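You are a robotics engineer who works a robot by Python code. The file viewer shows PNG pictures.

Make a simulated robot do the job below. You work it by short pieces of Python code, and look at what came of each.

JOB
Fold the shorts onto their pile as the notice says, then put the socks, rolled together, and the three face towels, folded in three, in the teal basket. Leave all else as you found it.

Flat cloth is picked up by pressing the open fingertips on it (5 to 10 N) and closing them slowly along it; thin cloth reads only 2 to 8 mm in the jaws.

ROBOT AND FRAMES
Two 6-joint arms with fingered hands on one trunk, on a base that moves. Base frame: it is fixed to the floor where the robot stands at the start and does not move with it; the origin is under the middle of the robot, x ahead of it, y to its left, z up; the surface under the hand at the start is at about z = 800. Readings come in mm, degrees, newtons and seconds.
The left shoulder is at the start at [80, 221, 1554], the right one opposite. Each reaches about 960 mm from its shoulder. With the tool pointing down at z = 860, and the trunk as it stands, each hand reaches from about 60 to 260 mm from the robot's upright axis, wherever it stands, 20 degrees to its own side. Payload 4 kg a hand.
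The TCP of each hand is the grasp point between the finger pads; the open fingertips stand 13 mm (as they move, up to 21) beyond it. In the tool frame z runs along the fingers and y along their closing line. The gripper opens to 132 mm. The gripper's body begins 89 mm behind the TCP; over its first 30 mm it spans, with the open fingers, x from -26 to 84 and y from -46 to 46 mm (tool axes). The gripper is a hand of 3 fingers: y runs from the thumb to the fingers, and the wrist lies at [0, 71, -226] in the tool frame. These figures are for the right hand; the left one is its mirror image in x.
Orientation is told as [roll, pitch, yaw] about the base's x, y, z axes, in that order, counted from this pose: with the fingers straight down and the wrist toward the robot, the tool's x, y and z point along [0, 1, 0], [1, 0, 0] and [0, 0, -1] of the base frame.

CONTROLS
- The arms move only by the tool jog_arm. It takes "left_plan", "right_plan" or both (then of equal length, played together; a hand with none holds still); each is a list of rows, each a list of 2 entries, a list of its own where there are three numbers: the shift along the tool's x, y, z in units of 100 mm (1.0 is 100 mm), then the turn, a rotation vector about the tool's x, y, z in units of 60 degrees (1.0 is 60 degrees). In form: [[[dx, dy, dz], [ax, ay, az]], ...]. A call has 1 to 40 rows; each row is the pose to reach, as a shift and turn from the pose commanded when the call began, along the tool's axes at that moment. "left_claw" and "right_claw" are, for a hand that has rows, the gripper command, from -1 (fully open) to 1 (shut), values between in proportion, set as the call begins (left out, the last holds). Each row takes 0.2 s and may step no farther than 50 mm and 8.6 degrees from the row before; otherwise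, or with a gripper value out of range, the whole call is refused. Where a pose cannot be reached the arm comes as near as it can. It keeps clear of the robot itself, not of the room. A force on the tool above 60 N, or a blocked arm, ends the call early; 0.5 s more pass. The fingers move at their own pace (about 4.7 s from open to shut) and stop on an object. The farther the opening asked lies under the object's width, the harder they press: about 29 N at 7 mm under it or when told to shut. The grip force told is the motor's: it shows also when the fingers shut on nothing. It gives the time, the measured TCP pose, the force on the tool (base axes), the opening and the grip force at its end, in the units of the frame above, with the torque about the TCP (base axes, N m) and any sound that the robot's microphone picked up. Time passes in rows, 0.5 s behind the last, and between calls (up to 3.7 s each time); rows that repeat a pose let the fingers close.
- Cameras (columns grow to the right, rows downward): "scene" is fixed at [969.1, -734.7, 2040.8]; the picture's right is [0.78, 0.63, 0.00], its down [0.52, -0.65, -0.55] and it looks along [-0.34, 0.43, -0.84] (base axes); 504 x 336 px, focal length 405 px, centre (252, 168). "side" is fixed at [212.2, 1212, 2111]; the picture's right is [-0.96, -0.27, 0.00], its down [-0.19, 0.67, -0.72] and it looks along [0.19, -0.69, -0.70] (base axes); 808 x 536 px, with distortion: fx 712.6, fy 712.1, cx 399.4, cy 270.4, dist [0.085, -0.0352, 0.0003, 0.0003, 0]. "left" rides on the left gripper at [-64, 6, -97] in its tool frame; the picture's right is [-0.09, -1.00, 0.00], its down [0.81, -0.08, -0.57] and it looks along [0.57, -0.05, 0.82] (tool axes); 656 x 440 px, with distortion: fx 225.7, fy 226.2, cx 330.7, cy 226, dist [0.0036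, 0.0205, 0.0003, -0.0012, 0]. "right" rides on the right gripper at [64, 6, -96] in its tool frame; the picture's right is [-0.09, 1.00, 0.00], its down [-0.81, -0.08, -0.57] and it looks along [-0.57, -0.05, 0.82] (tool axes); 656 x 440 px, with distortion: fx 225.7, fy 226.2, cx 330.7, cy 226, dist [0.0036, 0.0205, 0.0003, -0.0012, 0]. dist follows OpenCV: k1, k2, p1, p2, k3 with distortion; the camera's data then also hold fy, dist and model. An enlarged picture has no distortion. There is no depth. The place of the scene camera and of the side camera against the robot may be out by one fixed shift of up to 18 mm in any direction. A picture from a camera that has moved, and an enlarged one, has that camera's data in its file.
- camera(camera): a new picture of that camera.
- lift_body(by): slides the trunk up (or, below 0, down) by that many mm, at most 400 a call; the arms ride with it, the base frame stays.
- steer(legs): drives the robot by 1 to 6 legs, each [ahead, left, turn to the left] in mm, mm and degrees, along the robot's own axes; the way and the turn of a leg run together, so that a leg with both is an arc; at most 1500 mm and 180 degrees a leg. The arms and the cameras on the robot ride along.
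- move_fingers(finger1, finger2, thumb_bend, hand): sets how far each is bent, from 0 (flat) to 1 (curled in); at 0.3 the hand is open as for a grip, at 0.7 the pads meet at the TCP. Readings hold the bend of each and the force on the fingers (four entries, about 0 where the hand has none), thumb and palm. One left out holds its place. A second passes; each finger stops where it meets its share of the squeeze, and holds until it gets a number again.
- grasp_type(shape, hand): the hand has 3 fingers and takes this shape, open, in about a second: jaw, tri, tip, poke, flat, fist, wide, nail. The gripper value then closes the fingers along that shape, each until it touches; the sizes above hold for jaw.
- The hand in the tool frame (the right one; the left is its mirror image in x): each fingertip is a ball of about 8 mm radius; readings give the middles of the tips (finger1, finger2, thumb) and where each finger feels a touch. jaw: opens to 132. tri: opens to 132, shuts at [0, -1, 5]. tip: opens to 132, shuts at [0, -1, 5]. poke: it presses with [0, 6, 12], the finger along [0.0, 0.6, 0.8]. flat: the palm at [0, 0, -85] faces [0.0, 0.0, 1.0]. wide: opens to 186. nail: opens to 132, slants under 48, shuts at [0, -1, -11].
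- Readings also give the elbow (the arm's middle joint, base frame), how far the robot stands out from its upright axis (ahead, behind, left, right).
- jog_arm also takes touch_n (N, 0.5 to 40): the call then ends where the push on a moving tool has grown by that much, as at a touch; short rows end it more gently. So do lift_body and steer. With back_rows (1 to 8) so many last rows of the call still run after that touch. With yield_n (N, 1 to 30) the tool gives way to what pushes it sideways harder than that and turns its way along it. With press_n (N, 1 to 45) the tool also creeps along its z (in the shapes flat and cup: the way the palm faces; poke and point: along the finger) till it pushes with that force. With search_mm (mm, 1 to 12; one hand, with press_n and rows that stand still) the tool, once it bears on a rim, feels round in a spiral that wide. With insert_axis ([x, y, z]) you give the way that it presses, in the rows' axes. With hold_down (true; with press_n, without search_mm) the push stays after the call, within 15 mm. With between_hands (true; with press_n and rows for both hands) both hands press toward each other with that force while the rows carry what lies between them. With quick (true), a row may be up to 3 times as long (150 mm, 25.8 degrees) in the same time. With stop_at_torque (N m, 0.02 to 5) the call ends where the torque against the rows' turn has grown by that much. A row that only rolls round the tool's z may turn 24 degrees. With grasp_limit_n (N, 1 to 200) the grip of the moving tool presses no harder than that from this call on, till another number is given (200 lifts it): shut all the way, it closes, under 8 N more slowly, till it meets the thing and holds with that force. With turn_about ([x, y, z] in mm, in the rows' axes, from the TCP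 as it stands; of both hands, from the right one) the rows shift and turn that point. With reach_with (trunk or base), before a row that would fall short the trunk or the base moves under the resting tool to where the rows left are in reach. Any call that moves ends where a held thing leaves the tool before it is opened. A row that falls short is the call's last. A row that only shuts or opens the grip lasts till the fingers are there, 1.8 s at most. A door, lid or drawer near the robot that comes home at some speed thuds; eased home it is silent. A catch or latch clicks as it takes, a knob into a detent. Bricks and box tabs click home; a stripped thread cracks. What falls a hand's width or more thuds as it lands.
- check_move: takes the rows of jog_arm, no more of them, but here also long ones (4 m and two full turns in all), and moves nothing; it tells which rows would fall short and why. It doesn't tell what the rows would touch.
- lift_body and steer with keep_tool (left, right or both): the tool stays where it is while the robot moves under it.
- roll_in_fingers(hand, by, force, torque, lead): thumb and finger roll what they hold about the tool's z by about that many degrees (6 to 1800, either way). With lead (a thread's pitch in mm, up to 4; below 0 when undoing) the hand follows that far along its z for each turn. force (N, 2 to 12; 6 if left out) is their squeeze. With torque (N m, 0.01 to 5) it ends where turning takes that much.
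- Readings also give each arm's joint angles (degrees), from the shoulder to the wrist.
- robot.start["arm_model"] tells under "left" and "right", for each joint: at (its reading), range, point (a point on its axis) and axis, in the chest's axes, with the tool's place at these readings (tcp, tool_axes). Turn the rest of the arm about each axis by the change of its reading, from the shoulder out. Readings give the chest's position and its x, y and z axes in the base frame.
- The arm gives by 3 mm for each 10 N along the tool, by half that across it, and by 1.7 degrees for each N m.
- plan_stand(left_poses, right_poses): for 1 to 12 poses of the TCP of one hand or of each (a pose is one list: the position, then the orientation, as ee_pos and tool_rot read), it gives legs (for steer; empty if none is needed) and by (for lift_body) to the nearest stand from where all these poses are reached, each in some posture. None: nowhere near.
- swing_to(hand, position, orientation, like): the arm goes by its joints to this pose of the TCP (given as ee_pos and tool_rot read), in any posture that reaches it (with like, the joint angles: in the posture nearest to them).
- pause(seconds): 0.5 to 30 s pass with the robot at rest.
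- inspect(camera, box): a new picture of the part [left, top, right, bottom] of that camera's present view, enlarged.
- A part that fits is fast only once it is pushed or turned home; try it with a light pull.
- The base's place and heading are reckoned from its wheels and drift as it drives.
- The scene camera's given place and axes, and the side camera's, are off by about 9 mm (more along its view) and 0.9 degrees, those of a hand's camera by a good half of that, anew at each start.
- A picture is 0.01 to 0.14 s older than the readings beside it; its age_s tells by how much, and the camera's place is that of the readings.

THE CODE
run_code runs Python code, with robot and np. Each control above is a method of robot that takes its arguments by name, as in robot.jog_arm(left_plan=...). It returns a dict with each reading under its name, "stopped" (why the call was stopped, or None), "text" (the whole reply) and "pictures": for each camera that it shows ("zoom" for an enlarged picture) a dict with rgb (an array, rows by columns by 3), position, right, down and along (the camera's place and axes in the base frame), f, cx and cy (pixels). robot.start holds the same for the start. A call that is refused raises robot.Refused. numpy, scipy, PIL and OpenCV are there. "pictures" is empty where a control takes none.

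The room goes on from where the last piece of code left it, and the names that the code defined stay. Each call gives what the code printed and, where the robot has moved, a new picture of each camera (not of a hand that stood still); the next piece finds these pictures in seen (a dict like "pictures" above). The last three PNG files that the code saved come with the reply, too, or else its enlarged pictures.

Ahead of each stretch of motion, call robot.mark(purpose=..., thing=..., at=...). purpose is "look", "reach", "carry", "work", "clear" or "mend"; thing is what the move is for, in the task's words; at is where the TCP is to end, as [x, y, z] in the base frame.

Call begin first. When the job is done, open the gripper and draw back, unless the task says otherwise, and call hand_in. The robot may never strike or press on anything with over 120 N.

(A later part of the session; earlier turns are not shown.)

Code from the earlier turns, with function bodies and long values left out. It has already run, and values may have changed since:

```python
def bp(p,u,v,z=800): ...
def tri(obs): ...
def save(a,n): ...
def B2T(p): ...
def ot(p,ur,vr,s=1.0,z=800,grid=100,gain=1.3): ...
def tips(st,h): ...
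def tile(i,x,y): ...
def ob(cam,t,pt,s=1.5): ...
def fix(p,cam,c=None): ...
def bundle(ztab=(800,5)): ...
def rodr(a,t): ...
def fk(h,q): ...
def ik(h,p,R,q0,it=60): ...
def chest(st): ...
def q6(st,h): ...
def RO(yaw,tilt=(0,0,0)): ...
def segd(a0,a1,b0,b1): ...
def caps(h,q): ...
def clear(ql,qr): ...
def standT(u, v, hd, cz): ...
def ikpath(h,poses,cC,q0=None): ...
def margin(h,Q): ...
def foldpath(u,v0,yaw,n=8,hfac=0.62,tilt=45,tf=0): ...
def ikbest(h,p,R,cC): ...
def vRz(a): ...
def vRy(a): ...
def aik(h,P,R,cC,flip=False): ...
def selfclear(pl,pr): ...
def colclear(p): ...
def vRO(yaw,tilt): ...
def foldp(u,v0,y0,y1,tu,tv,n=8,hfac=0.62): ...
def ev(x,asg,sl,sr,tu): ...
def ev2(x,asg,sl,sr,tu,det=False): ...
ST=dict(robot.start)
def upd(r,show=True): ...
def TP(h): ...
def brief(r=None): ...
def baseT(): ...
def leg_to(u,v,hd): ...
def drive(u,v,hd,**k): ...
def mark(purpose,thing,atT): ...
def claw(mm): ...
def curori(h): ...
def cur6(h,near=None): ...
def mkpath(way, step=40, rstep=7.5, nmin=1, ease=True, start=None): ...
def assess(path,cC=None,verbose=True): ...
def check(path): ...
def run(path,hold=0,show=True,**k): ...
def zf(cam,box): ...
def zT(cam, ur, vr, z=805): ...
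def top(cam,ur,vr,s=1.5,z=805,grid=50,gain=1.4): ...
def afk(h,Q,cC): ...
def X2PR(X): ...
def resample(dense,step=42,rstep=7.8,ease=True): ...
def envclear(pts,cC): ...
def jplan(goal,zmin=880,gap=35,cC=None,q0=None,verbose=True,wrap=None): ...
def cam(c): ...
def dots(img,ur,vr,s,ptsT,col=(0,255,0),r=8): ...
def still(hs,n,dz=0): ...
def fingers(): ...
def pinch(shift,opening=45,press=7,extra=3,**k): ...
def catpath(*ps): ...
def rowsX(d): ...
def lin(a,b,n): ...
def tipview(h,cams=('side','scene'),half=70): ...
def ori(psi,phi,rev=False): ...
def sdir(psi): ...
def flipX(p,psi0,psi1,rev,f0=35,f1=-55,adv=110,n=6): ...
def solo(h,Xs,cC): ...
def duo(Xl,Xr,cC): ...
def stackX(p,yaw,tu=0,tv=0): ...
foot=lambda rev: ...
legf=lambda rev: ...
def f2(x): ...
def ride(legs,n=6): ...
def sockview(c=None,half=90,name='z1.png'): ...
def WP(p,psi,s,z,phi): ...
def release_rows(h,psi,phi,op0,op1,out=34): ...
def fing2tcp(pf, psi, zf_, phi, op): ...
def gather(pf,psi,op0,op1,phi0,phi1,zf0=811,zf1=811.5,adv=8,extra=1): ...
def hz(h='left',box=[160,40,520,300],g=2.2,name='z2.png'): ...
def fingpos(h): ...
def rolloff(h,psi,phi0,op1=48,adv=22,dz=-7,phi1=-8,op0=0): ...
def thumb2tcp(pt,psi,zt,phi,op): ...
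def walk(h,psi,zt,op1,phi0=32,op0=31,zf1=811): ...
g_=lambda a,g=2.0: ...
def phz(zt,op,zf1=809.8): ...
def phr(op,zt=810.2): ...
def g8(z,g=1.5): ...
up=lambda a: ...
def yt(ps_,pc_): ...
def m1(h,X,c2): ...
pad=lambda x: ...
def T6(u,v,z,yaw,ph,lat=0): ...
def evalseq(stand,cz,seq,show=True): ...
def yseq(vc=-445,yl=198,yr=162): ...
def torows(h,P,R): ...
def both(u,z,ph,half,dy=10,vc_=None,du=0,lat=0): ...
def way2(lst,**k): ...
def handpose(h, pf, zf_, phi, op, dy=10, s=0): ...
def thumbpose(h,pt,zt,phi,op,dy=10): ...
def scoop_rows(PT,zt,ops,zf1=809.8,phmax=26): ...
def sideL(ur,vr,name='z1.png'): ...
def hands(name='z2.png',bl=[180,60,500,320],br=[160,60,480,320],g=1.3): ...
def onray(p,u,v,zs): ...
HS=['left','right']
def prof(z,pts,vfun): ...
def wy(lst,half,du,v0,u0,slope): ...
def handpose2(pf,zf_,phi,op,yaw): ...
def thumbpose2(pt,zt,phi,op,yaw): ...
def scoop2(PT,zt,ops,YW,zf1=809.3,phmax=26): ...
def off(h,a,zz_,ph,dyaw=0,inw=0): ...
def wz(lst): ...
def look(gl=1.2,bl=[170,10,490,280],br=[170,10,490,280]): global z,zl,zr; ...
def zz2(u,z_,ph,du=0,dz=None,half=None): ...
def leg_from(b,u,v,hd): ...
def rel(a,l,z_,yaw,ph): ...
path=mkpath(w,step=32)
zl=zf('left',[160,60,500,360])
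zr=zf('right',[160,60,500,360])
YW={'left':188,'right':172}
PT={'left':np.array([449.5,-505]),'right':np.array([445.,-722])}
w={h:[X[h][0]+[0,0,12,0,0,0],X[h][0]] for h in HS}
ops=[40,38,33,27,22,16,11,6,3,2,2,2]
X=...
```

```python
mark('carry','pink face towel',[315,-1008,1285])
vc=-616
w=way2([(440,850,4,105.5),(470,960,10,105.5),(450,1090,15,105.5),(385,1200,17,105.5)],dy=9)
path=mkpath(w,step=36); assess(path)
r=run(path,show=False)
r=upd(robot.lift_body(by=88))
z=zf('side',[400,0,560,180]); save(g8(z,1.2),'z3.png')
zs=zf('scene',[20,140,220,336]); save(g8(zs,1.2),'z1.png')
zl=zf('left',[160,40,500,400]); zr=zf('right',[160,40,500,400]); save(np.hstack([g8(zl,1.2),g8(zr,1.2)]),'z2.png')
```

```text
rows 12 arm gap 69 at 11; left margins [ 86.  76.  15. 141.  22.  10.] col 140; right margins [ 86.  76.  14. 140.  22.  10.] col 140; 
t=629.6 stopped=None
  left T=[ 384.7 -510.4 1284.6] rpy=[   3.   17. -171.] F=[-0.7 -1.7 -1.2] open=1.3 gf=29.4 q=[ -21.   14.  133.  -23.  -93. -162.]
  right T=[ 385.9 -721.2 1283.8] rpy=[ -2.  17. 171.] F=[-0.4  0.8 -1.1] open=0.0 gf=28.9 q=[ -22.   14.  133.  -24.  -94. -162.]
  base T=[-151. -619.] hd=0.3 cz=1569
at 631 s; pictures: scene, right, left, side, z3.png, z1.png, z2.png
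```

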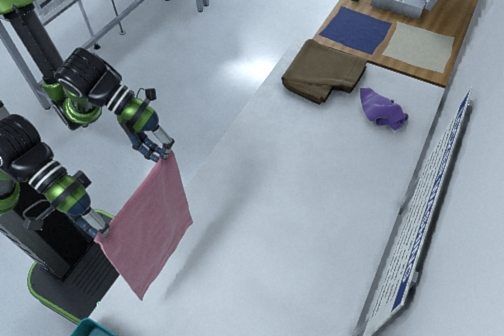

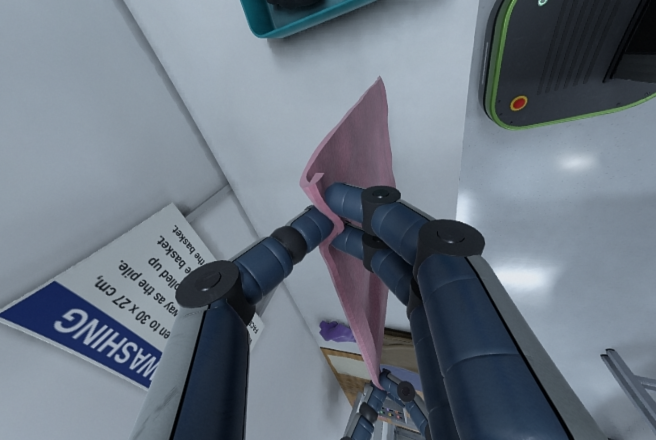

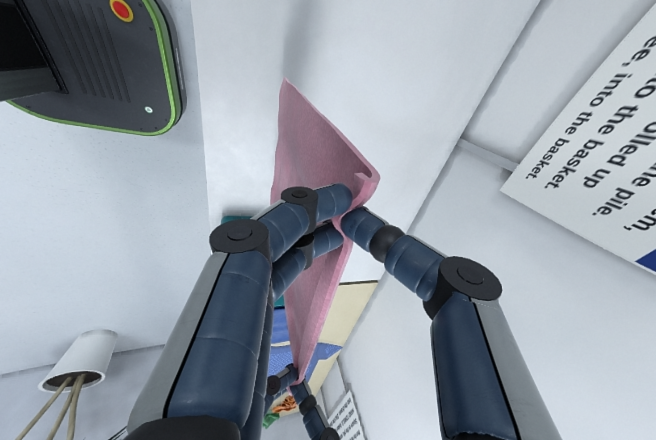

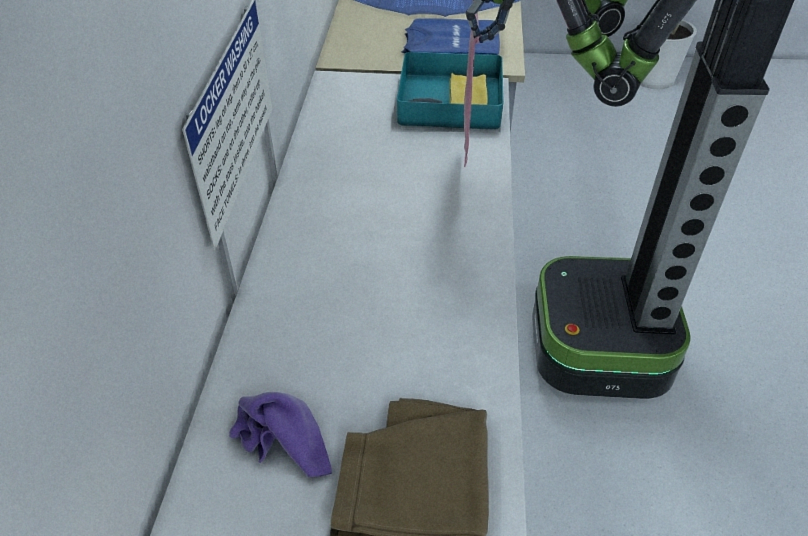

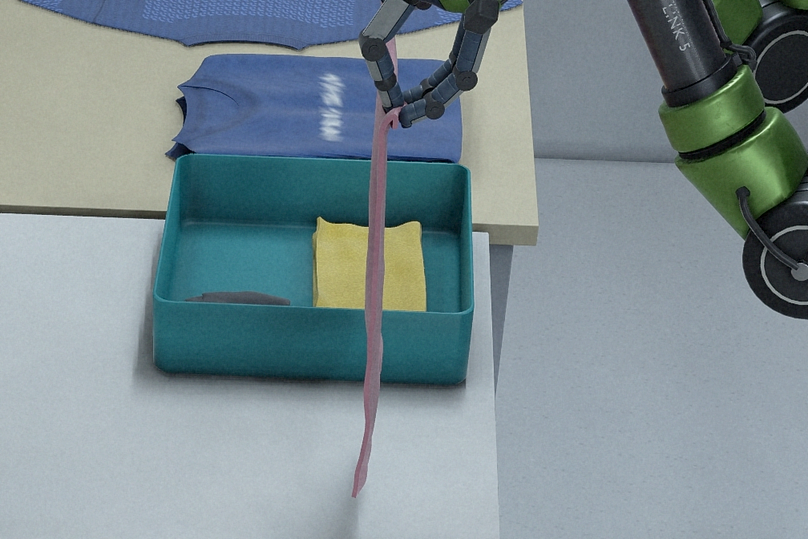

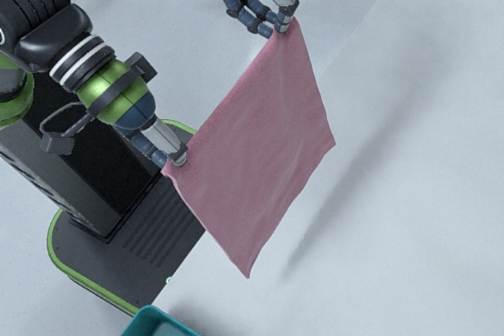

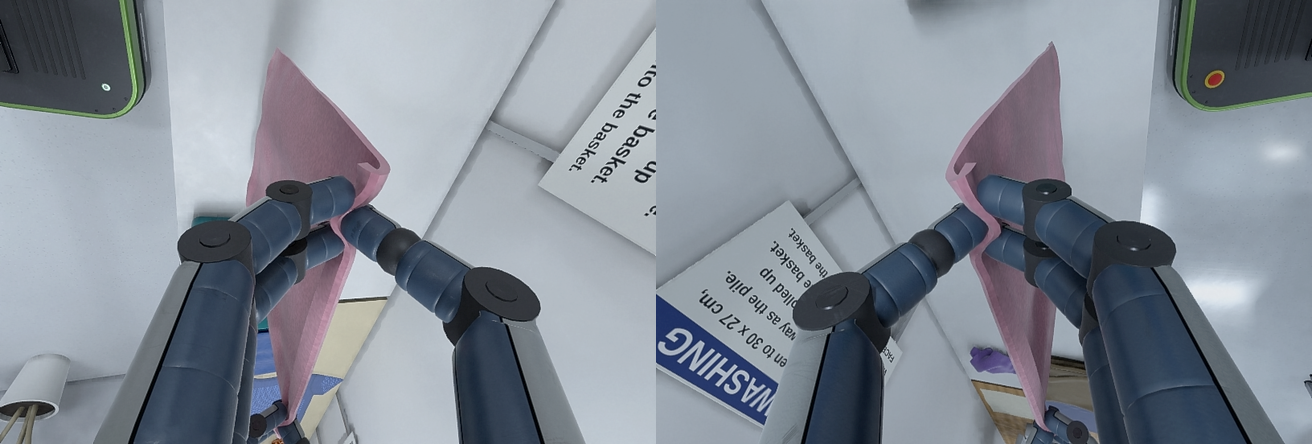

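```python
for nm,obs in [('L',[(z,354,497),(zs,335,146)]),('L2',[(zl,278,48),(zs,335,146)]),('R',[(zr,397,41),(zs,248,279)])]:
    X,e=tri(obs); print(nm,B2T(X).round(0),np.round(e,1))
print(onray(z,354,497,[900,915,930]))
```

```text
L [ 395. -488.  913.] [4. 4.]
L2 [ 404. -486.  919.] [4.3 4.3]
R [ 395. -749.  890.] [2.5 2.5]
[[ 391. -508.  900.]
 [ 391. -487.  915.]
 [ 392. -466.  930.]]
at 631 s; pictures: none, as the robot has not moved
```

```python
r=run(mkpath(way2([(385,1318,17,105.5)],dy=9),step=20),show=False)
r=drive(-212,-1012,0.3)
zl=zf('left',[200,10,460,250]); zr=zf('right',[200,10,460,250]); z=zf('side',[400,0,560,150])
save(g8(zl,1.2),'z1.png'); save(g8(zr,1.2),'z2.png'); save(g8(z,1.2),'z3.png')
```

```text
t=636.9 stopped=None
  left T=[ 323.  -899.6 1318.2] rpy=[   3.   17. -171.] F=[-0.4 -1.8 -1.2] open=1.3 gf=29.0 q=[ -22.   19.  135.  -24.  -99. -165.]
  right T=[  322.3 -1110.9  1318.1] rpy=[ -3.  17. 170.] F=[-0.3  1.3 -0.6] open=0.0 gf=28.7 q=[ -22.   18.  135.  -24.  -99. -164.]
  base T=[ -208. -1008.] hd=0.2 cz=1569
at 638 s; pictures: scene, right, left, side, z1.png, z2.png, z3.png
```

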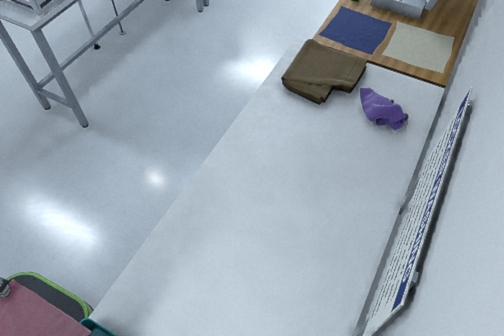

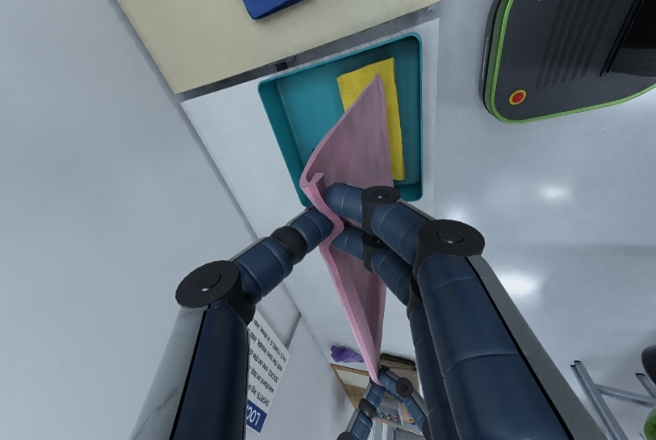

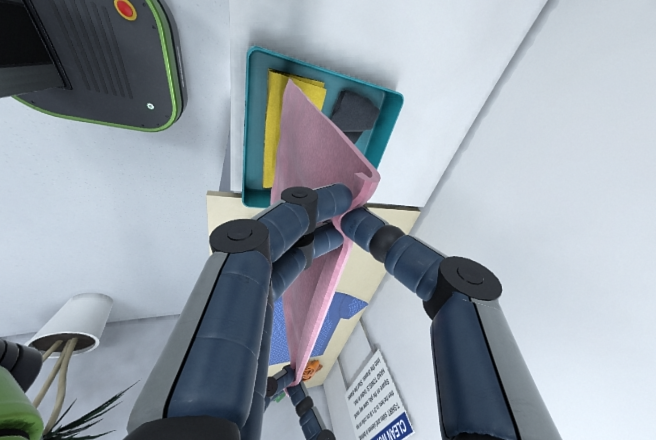

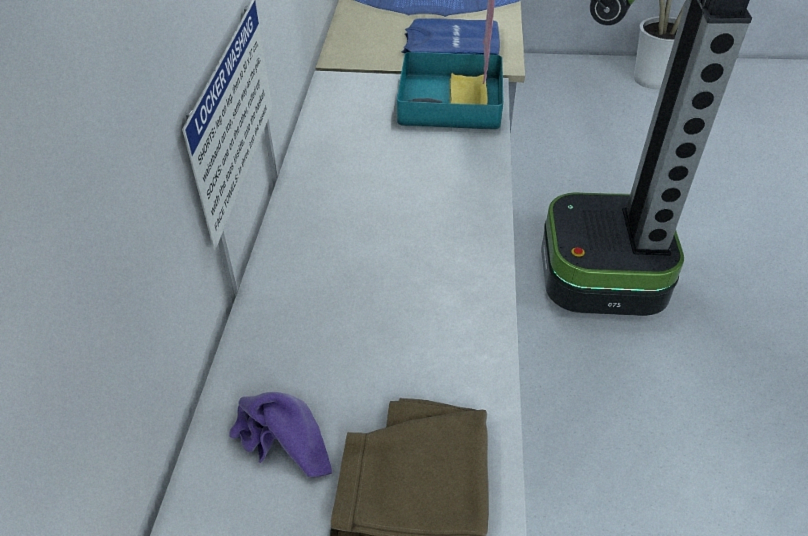

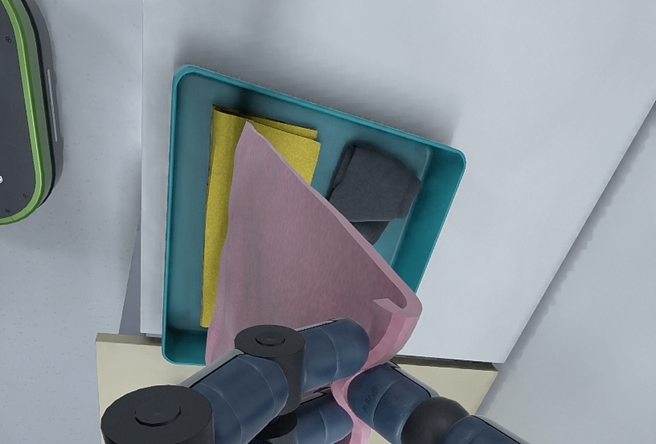

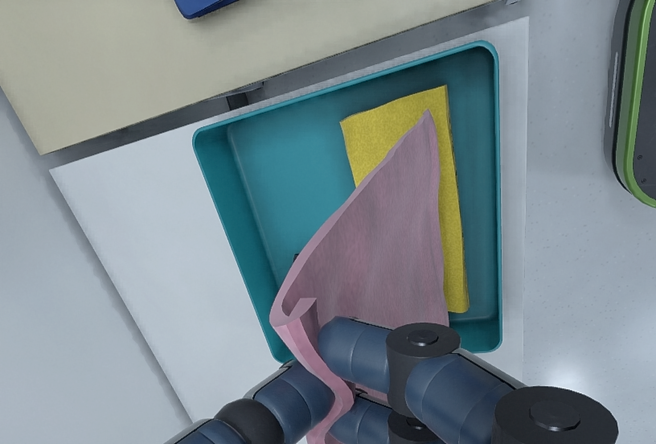

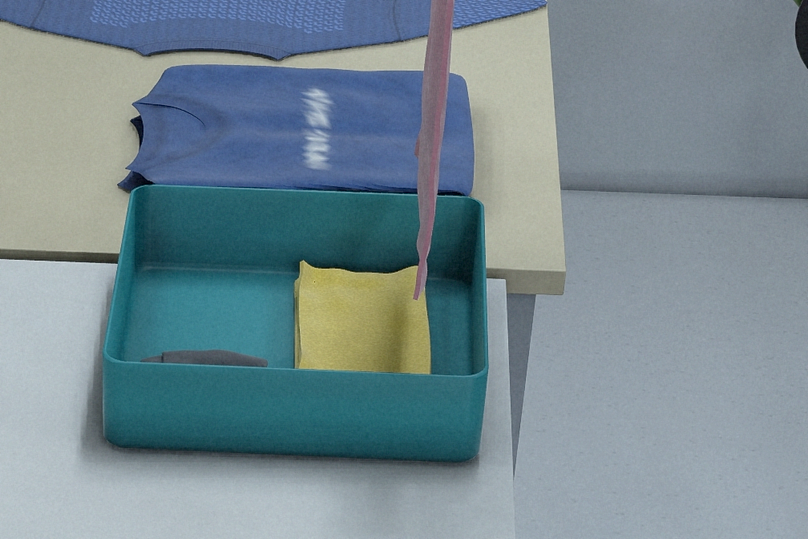

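```python
for nm,p,x,y,q in [('Y near-left',zl,213,110,825),('Y far-left',zl,320,143,825),('Y near-right',zl,201,326,825),('Y near-right R',zr,446,85,825),('Y far-right R',zr,341,123,828),('Y near-left R',zr,468,311,825),
                   ('rim near',zl,170,200,898),('rim near R',zr,499,200,898),('rim left',zl,320,107,898),('rim right R',zr,340,84,898)]:
    print(nm,B2T(bp(p,x,y,q)).round(0))
print('L',onray(zl,248,120,[935,950,965]),'R',onray(zr,429,109,[935,950,965]))
print('side',onray(z,416,299,[935,950,965]))
X,e=tri([(zr,429,109),(zl,206,358)]); print(B2T(X).round(0),e)
print('side Y',B2T(bp(z,428,330,825)).round(0),B2T(bp(z,296,330,825)).round(0),B2T(bp(z,300,370,898)).round(0),B2T(bp(z,300,191,898)).round(0))
```

```text
Y near-left [ 321. -878.  825.]
Y far-left [ 449. -883.  825.]
Y near-right [  327. -1147.   825.]
Y near-right R [  327. -1152.   825.]
Y far-right R [  448. -1146.   828.]
Y near-left R [ 323. -883.  825.]
rim near [ 279. -963.  898.]
rim near R [  278. -1044.   898.]
rim left [ 419. -846.  898.]
rim right R [  421. -1182.   898.]
L [[ 343. -871.  935.]
 [ 341. -870.  950.]
 [ 339. -869.  965.]] R [[  334. -1143.   935.]
 [  333. -1144.   950.]
 [  331. -1145.   965.]]
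side [[ 340. -905.  935.]
 [ 341. -878.  950.]
 [ 342. -852.  965.]]
[  332. -1142.   921.] [4.13474626989405, 4.134746269894187]
side Y [  321. -1043.   825.] [  445. -1032.   825.] [ 437. -841.  898.] [  449. -1164.   898.]
at 638 s; pictures: none, as the robot has not moved
```

```python
mark('work','pink face towel',[432,-1012,1090])
vb=-1012; HALF=105.5; DZ=0
def zz2(u,z_,ph,du=0,dz=None,half=None):
    dz=DZ if dz is None else dz; hf=HALF if half is None else half
    return T6(u,vb+hf,z_,189,ph),T6(u-du,vb-hf,z_-dz,171,ph)
w=wz([(307,1300,18,-3)]); evalseq(tuple(baseT()),1569,[('s',w['left'][0],w['right'][0])])
r=run(mkpath(w,step=8),show=False)
r=upd(robot.lift_body(by=-96))
look(bl=[220,40,420,200],br=[260,40,460,200])
```

```text
s        L  10(J6) R   9(J6) gap  69 col 144 env 349 [ -24.   14.  137.  -26.  -96. -162.] [ -22.   13.  137.  -24.  -95. -163.]
t=640.9 stopped=None
  left T=[ 307.4 -906.9 1204.6] rpy=[   3.   18. -171.] F=[-0.7 -1.9 -1.1] open=1.3 gf=28.6 q=[ -24.   14.  137.  -25.  -96. -162.]
  right T=[  310.6 -1117.9  1204.5] rpy=[ -3.  18. 170.] F=[-0.4  1.  -0.1] open=0.0 gf=28.6 q=[ -22.   14.  137.  -25.  -96. -163.]
  base T=[ -208. -1008.] hd=0.2 cz=1473
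at 642 s; pictures: scene, right, left, side, z1.png, z2.png, z3.png
```

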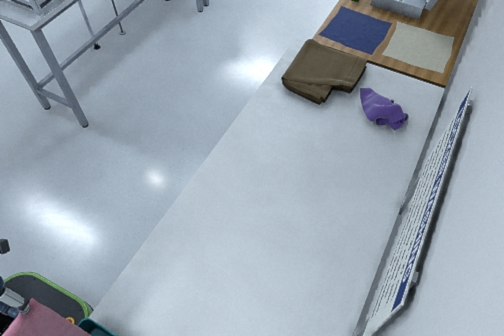

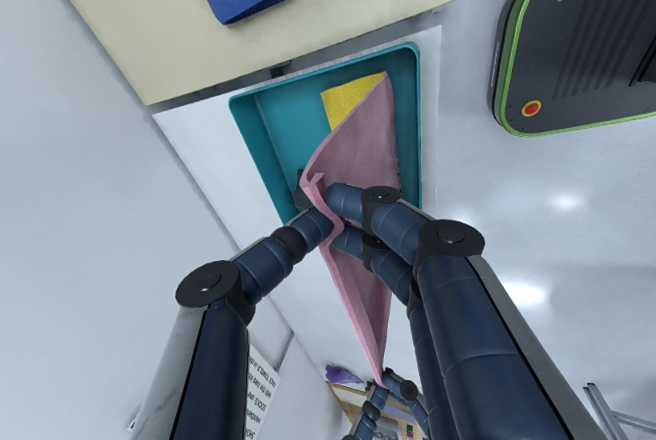

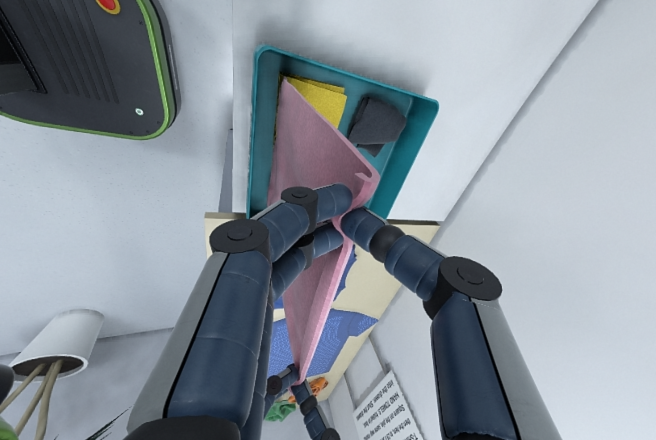

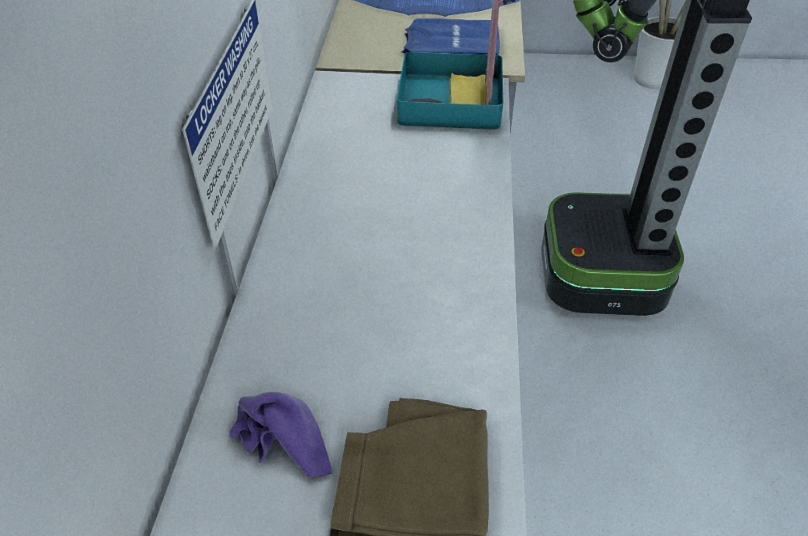

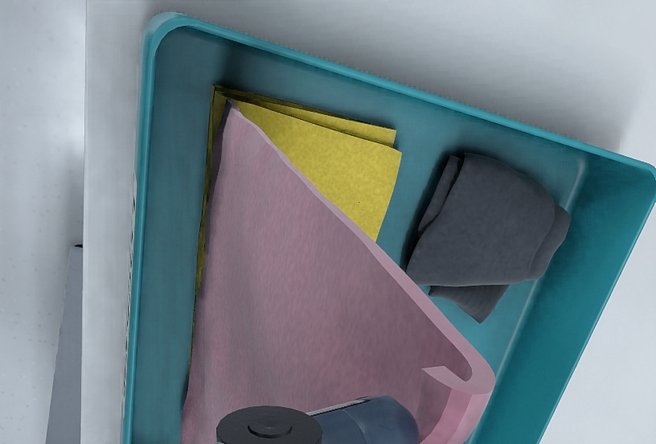

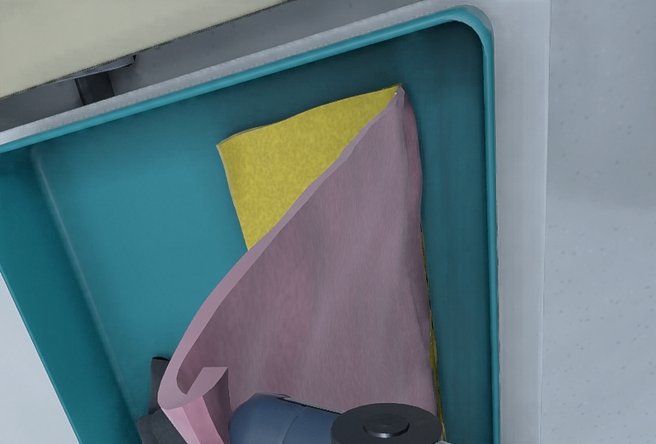

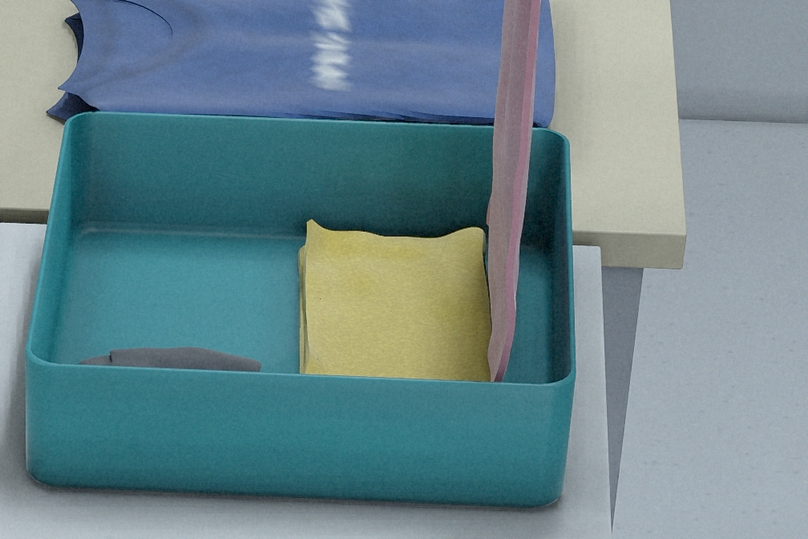

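```python
r=run(mkpath(wz([(313,1196,18,-3),(340,1178,17,-2),(430,1083,12,0)]),step=16),hold=2)
look()
```

```text
t=644.5 stopped=None
  left T=[ 429.2 -906.1 1082.9] rpy=[   2.   12. -171.] F=[-0.5 -1.  -0.8] open=1.3 gf=28.3 q=[ -17.   19.  105.  -19.  -75. -158.]
  right T=[  428.8 -1116.7  1082.4] rpy=[ -2.  12. 171.] F=[-1.4  1.4 -0.3] open=0.0 gf=29.0 q=[ -15.   18.  106.  -18.  -75. -158.]
  base T=[ -208. -1008.] hd=0.2 cz=1473
  left joints allow a turn about the tool's z of: [10.0, -80.0] | right joints allow a turn about the tool's z of: [80.0, -10.0]
at 645 s; pictures: scene, right, left, side, z1.png, z2.png, z3.png
```

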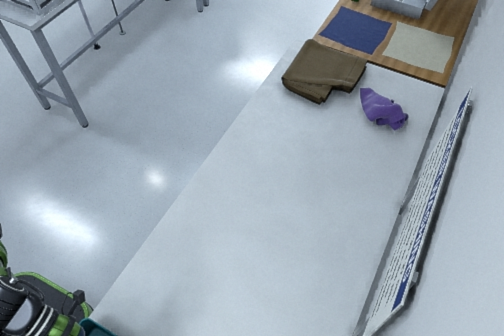

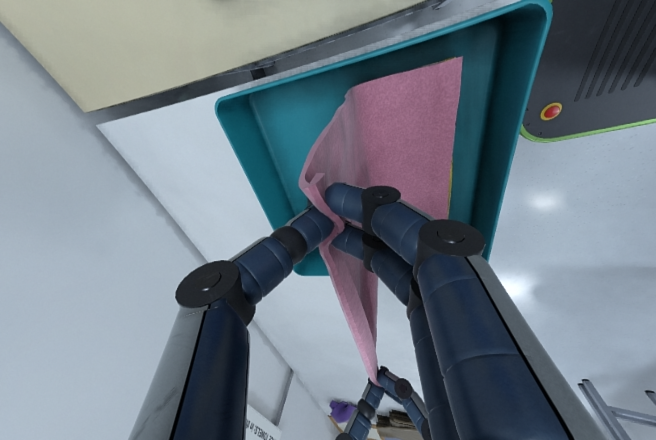

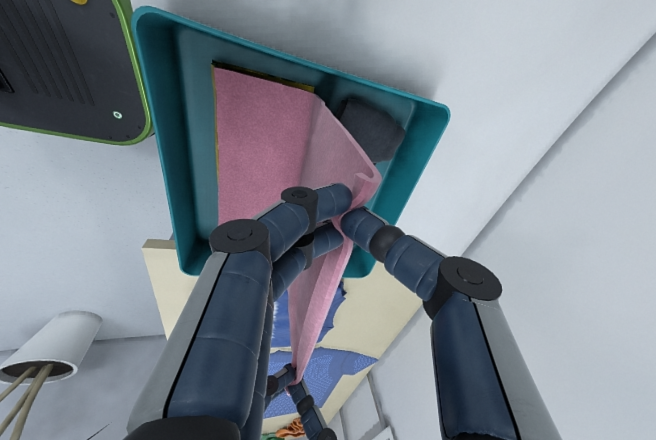

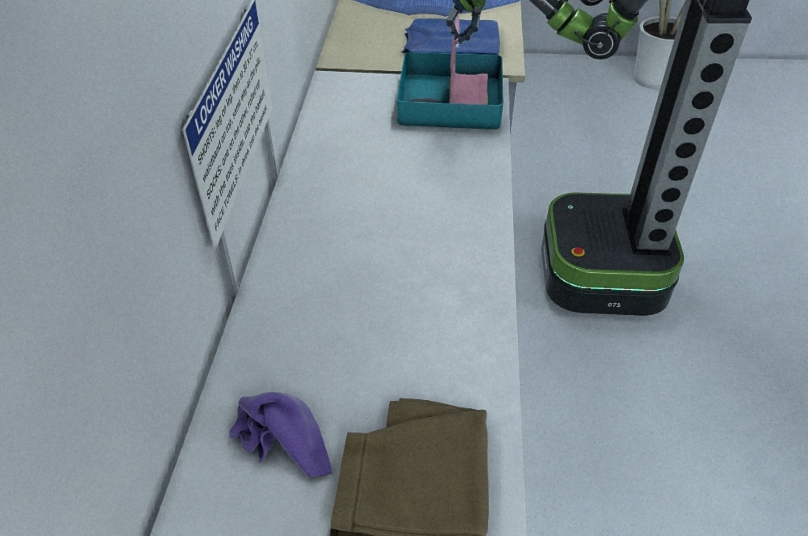

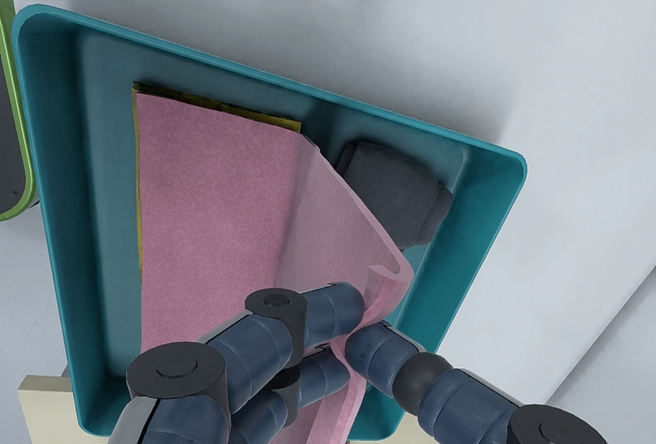

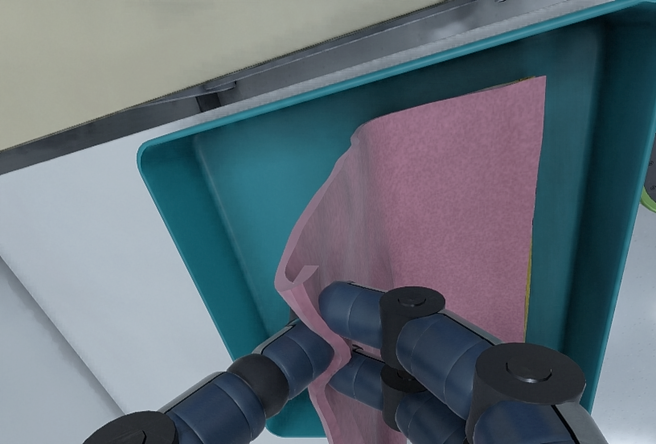

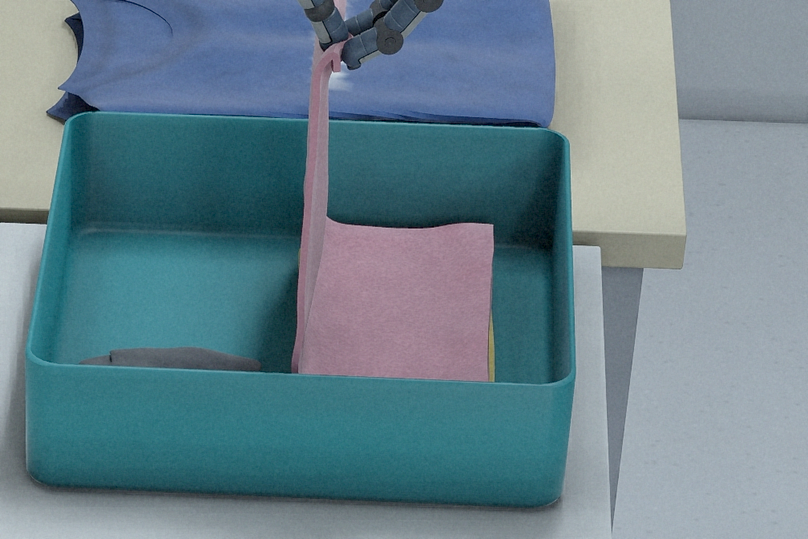

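```python
r=run(mkpath(wz([(402,1071,8),(362,1027,2),(330,981,-3),(316,957,-6)]),step=16),hold=2)
look(bl=[150,10,510,310],br=[150,10,510,310])
```

```text
t=648.6 stopped=None
  left T=[ 316.4 -907.1  956.3] rpy=[  -1.   -6. -171.] F=[-0.1 -1.1 -0.1] open=1.3 gf=28.4 q=[ -18.    8.  103.  -16.  -80. -154.]
  right T=[  315.6 -1117.8   957.3] rpy=[  1.  -6. 171.] F=[-0.3  1.5 -0.4] open=0.0 gf=29.0 q=[ -17.    7.  104.  -15.  -80. -156.]
  base T=[ -208. -1008.] hd=0.2 cz=1473
  left joints allow a turn about the tool's z of: [10.0, -70.0] | right joints allow a turn about the tool's z of: [70.0, -10.0]
at 649 s; pictures: scene, right, left, side, z1.png, z2.png, z3.png
```

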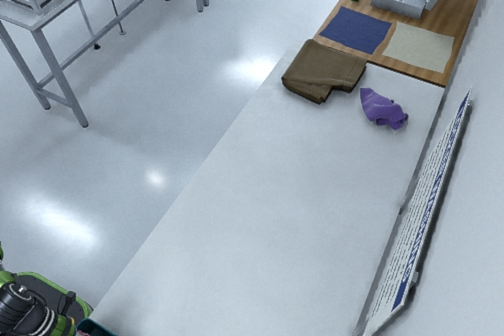

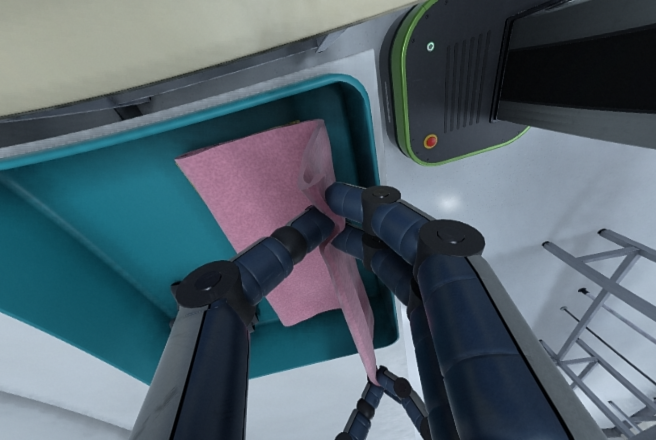

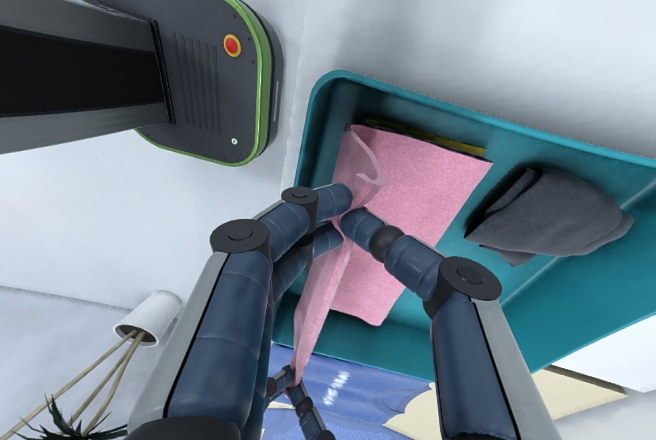

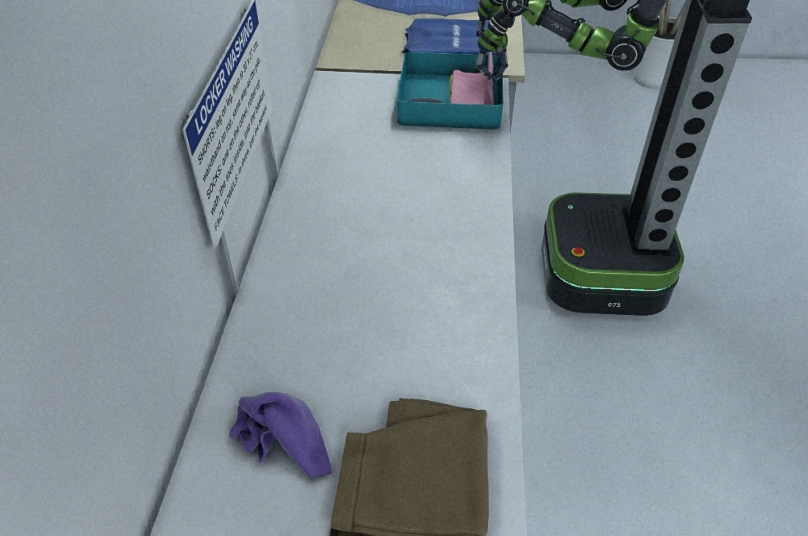

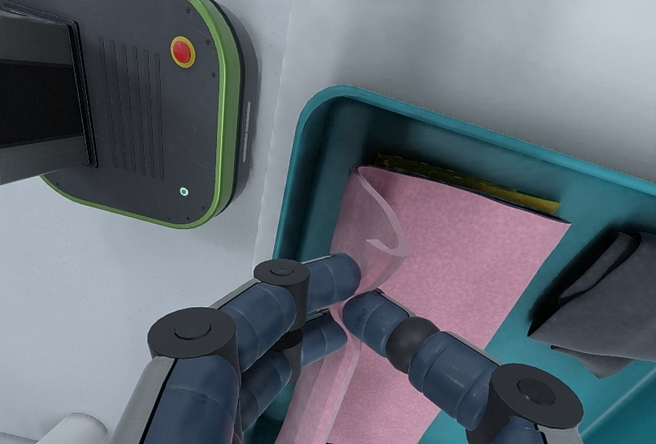

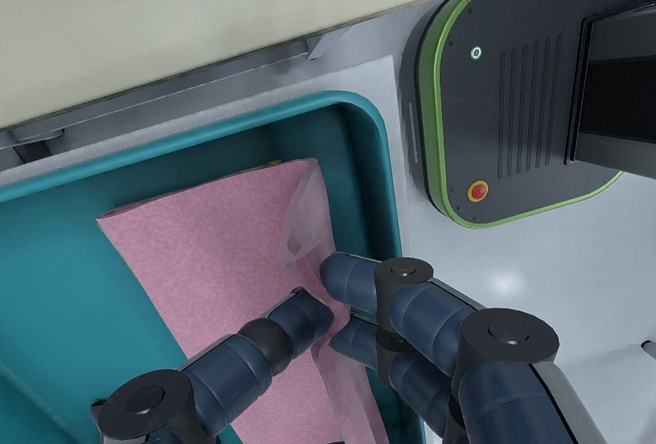

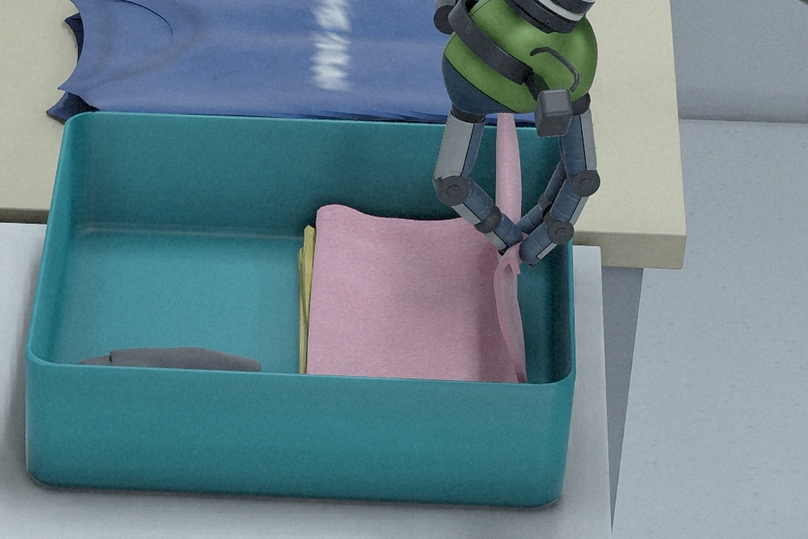

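```python
import inspect as _i
print(baseT(),cur6('left'),cur6('right'),vb,HALF,DZ)
look()
```

```text
[ -207.6 -1007.5     0.2] [ 316.4 -907.1  956.3 -170.9    0.1    5.8] [  315.6 -1117.8   957.3   171.1     0.      6. ] -1012 105.5 0
at 649 s; pictures: z1.png, z2.png, z3.png
```

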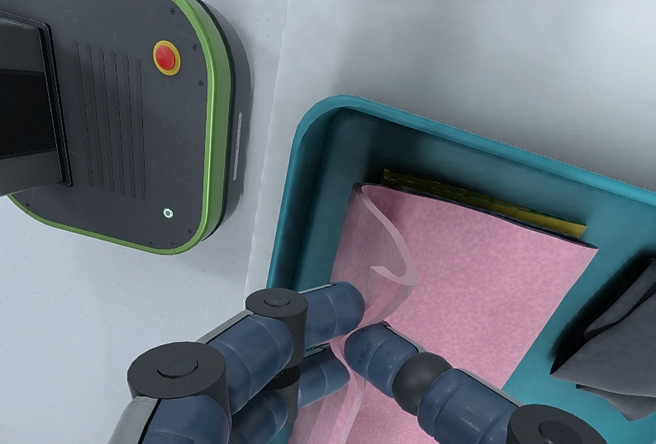

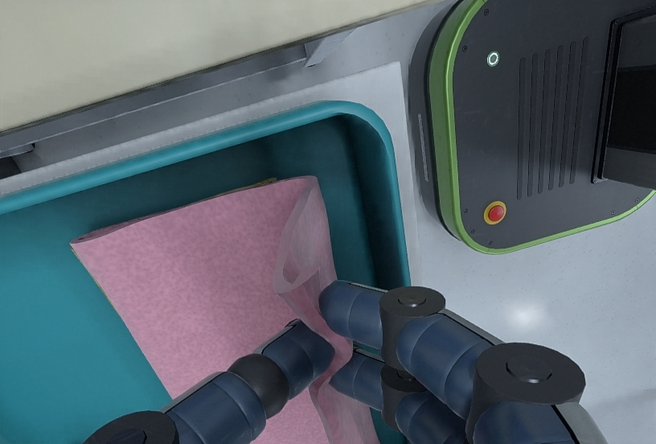

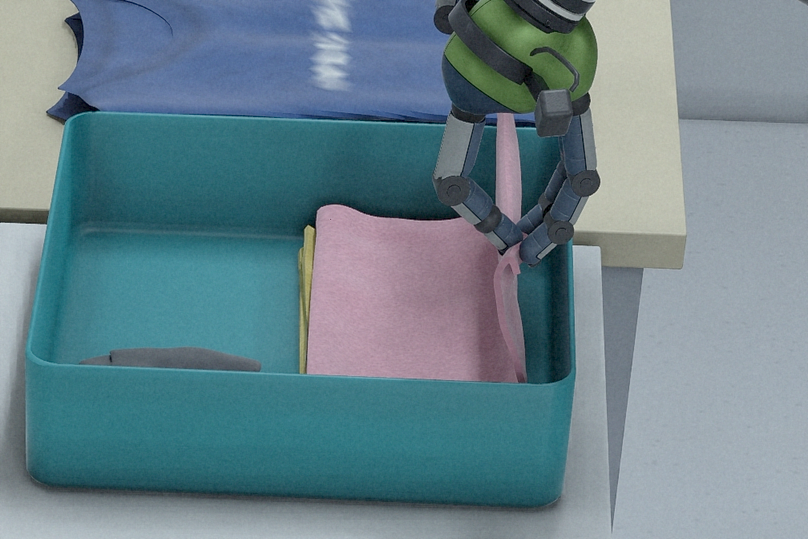

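```python
mark('work','pink face towel',[408,vb,868])
p=mkpath(wz([(346,936,-10),(372,911,-14),(395,887,-17),(408,870,-18)]),step=15)
assess(p); r=check(p); print('every row' in r['text'])
r=run(p,hold=2); look()
```

```text
rows 9 arm gap 69 at 0; left margins [ 89.  76.  25. 149.  36.  16.] col 139; right margins [ 91.  75.  27. 149.  36.  15.] col 138; 
every row is in reach
left fingertips at the last pose, as now bent (base frame): [[553.0, -811.0, 867.0], [560.0, -834.0, 866.0], [568.0, -818.0, 866.0]]
right fingertips at the last pose, as now bent (base frame): [[593.0, -1042.0, 867.0], [593.0, -1018.0, 865.0], [606.0, -1029.0, 864.0]]
True
t=651.1 stopped=None
  left T=[ 408.5 -906.5  869.9] rpy=[  -3.  -18. -170.] F=[-0.4 -1.1  0.6] open=1.3 gf=28.5 q=[ -14.   30.   57.  -12.  -67. -156.]
  right T=[  409.2 -1118.3   869.9] rpy=[  3. -18. 171.] F=[-0.4  3.8  1.2] open=0.0 gf=28.8 q=[ -12.   29.   59.  -11.  -68. -157.]
  base T=[ -208. -1008.] hd=0.2 cz=1473
  left joints allow a turn about the tool's z of: [10.0, -60.0] | right joints allow a turn about the tool's z of: [60.0, -10.0]
at 651 s; pictures: scene, right, left, side, z1.png, z2.png, z3.png
```

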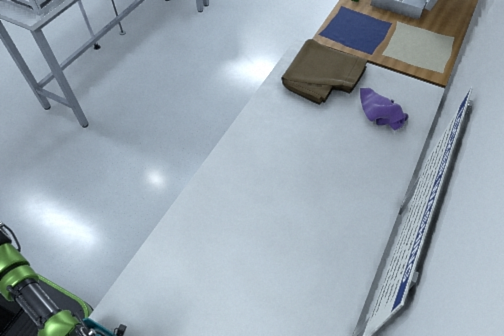

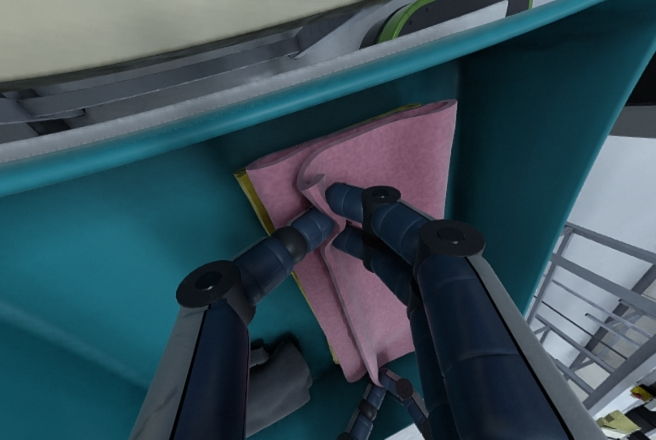

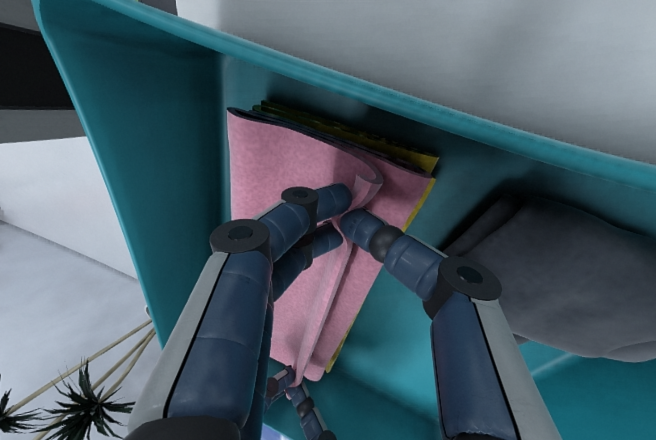

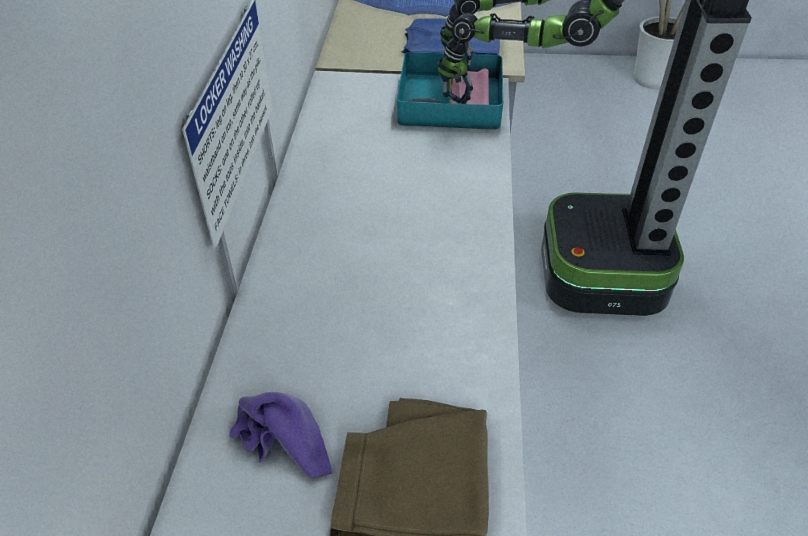

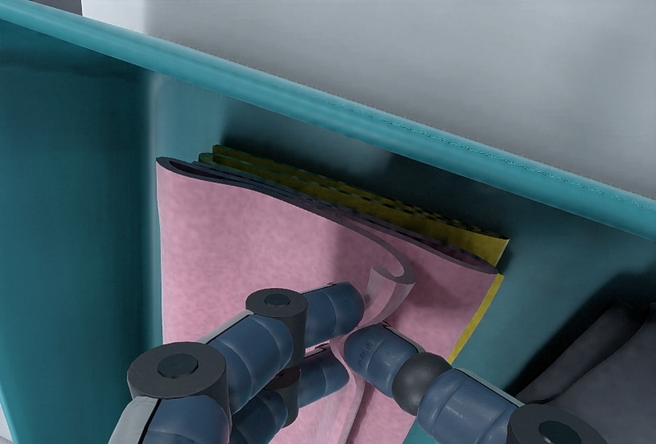

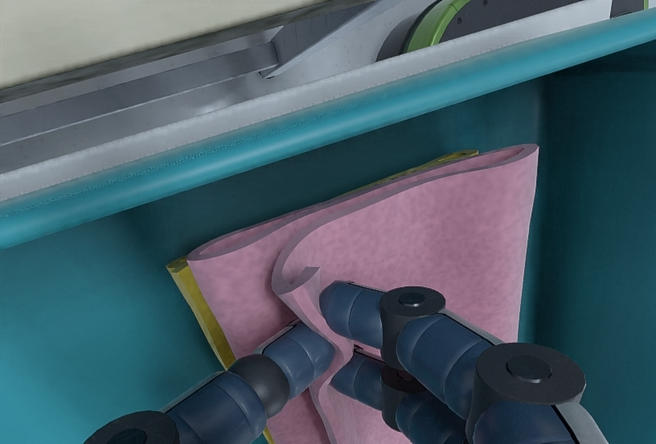

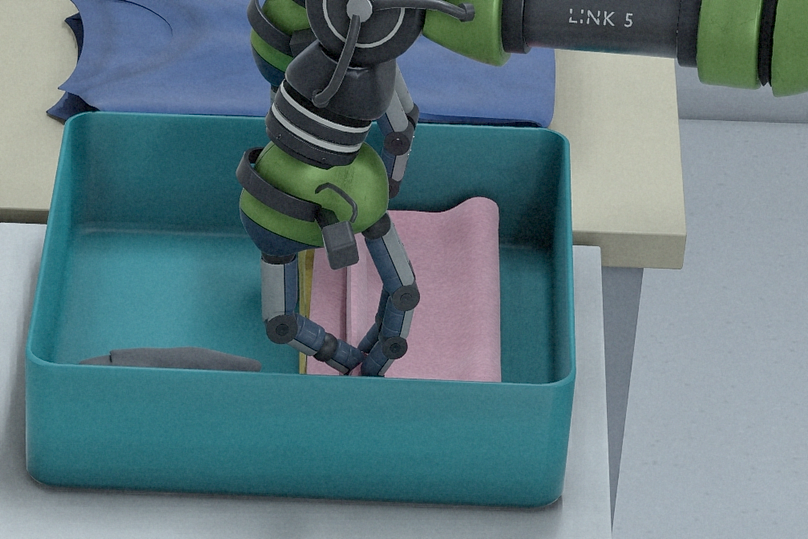

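```python
def B(pic,x,y,zz): return B2T(bp(pic,x,y,zz)).round(0)
for nm,pic,pts in (('L',zl,[('nearfold',157,160,846),('bottom edge',198,155,832),('yellow near',213,147,815),('farfold',500,273,836),('yel far',508,240,812)]),('R',zr,[('nearfold',538,147,848),('farfold',188,260,840),('yel near',478,152,828),('yel far',167,267,828)]),('S',z,[('nf',499,215,846),('nf2',501,378,846),('ff',312,260,838),('ff2',307,370,838)])):
    for n,x,y,zz in pts: print(nm,n,B(pic,x,y,zz))
a=zf('left',[200,80,330,170]); b=zf('right',[350,80,480,170]); save(g8(a,1.6),'z1.png'); save(g8(b,1.6),'z2.png')
for h in HS: print(h,tips(ST,h))
```

```text
L nearfold [ 320. -879.  846.]
L bottom edge [ 327. -876.  832.]
L yellow near [ 323. -875.  815.]
L farfold [ 444. -879.  836.]
L yel far [ 446. -873.  812.]
R nearfold [  320. -1149.   848.]
R farfold [  440. -1150.   840.]
R yel near [  329. -1149.   828.]
R yel far [  449. -1147.   828.]
S nf [  316. -1143.   846.]
S nf2 [ 315. -935.  846.]
S ff [  440. -1087.   838.]
S ff2 [ 438. -947.  838.]
left [[ 553.  -810.4  867. ]
 [ 559.1 -834.7  866. ]
 [ 568.  -818.3  865.3]]
right [[  594.2 -1041.6   867.1]
 [  593.5 -1017.6   865.8]
 [  606.2 -1029.3   864.9]]
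at 651 s; pictures: z1.png, z2.png
```

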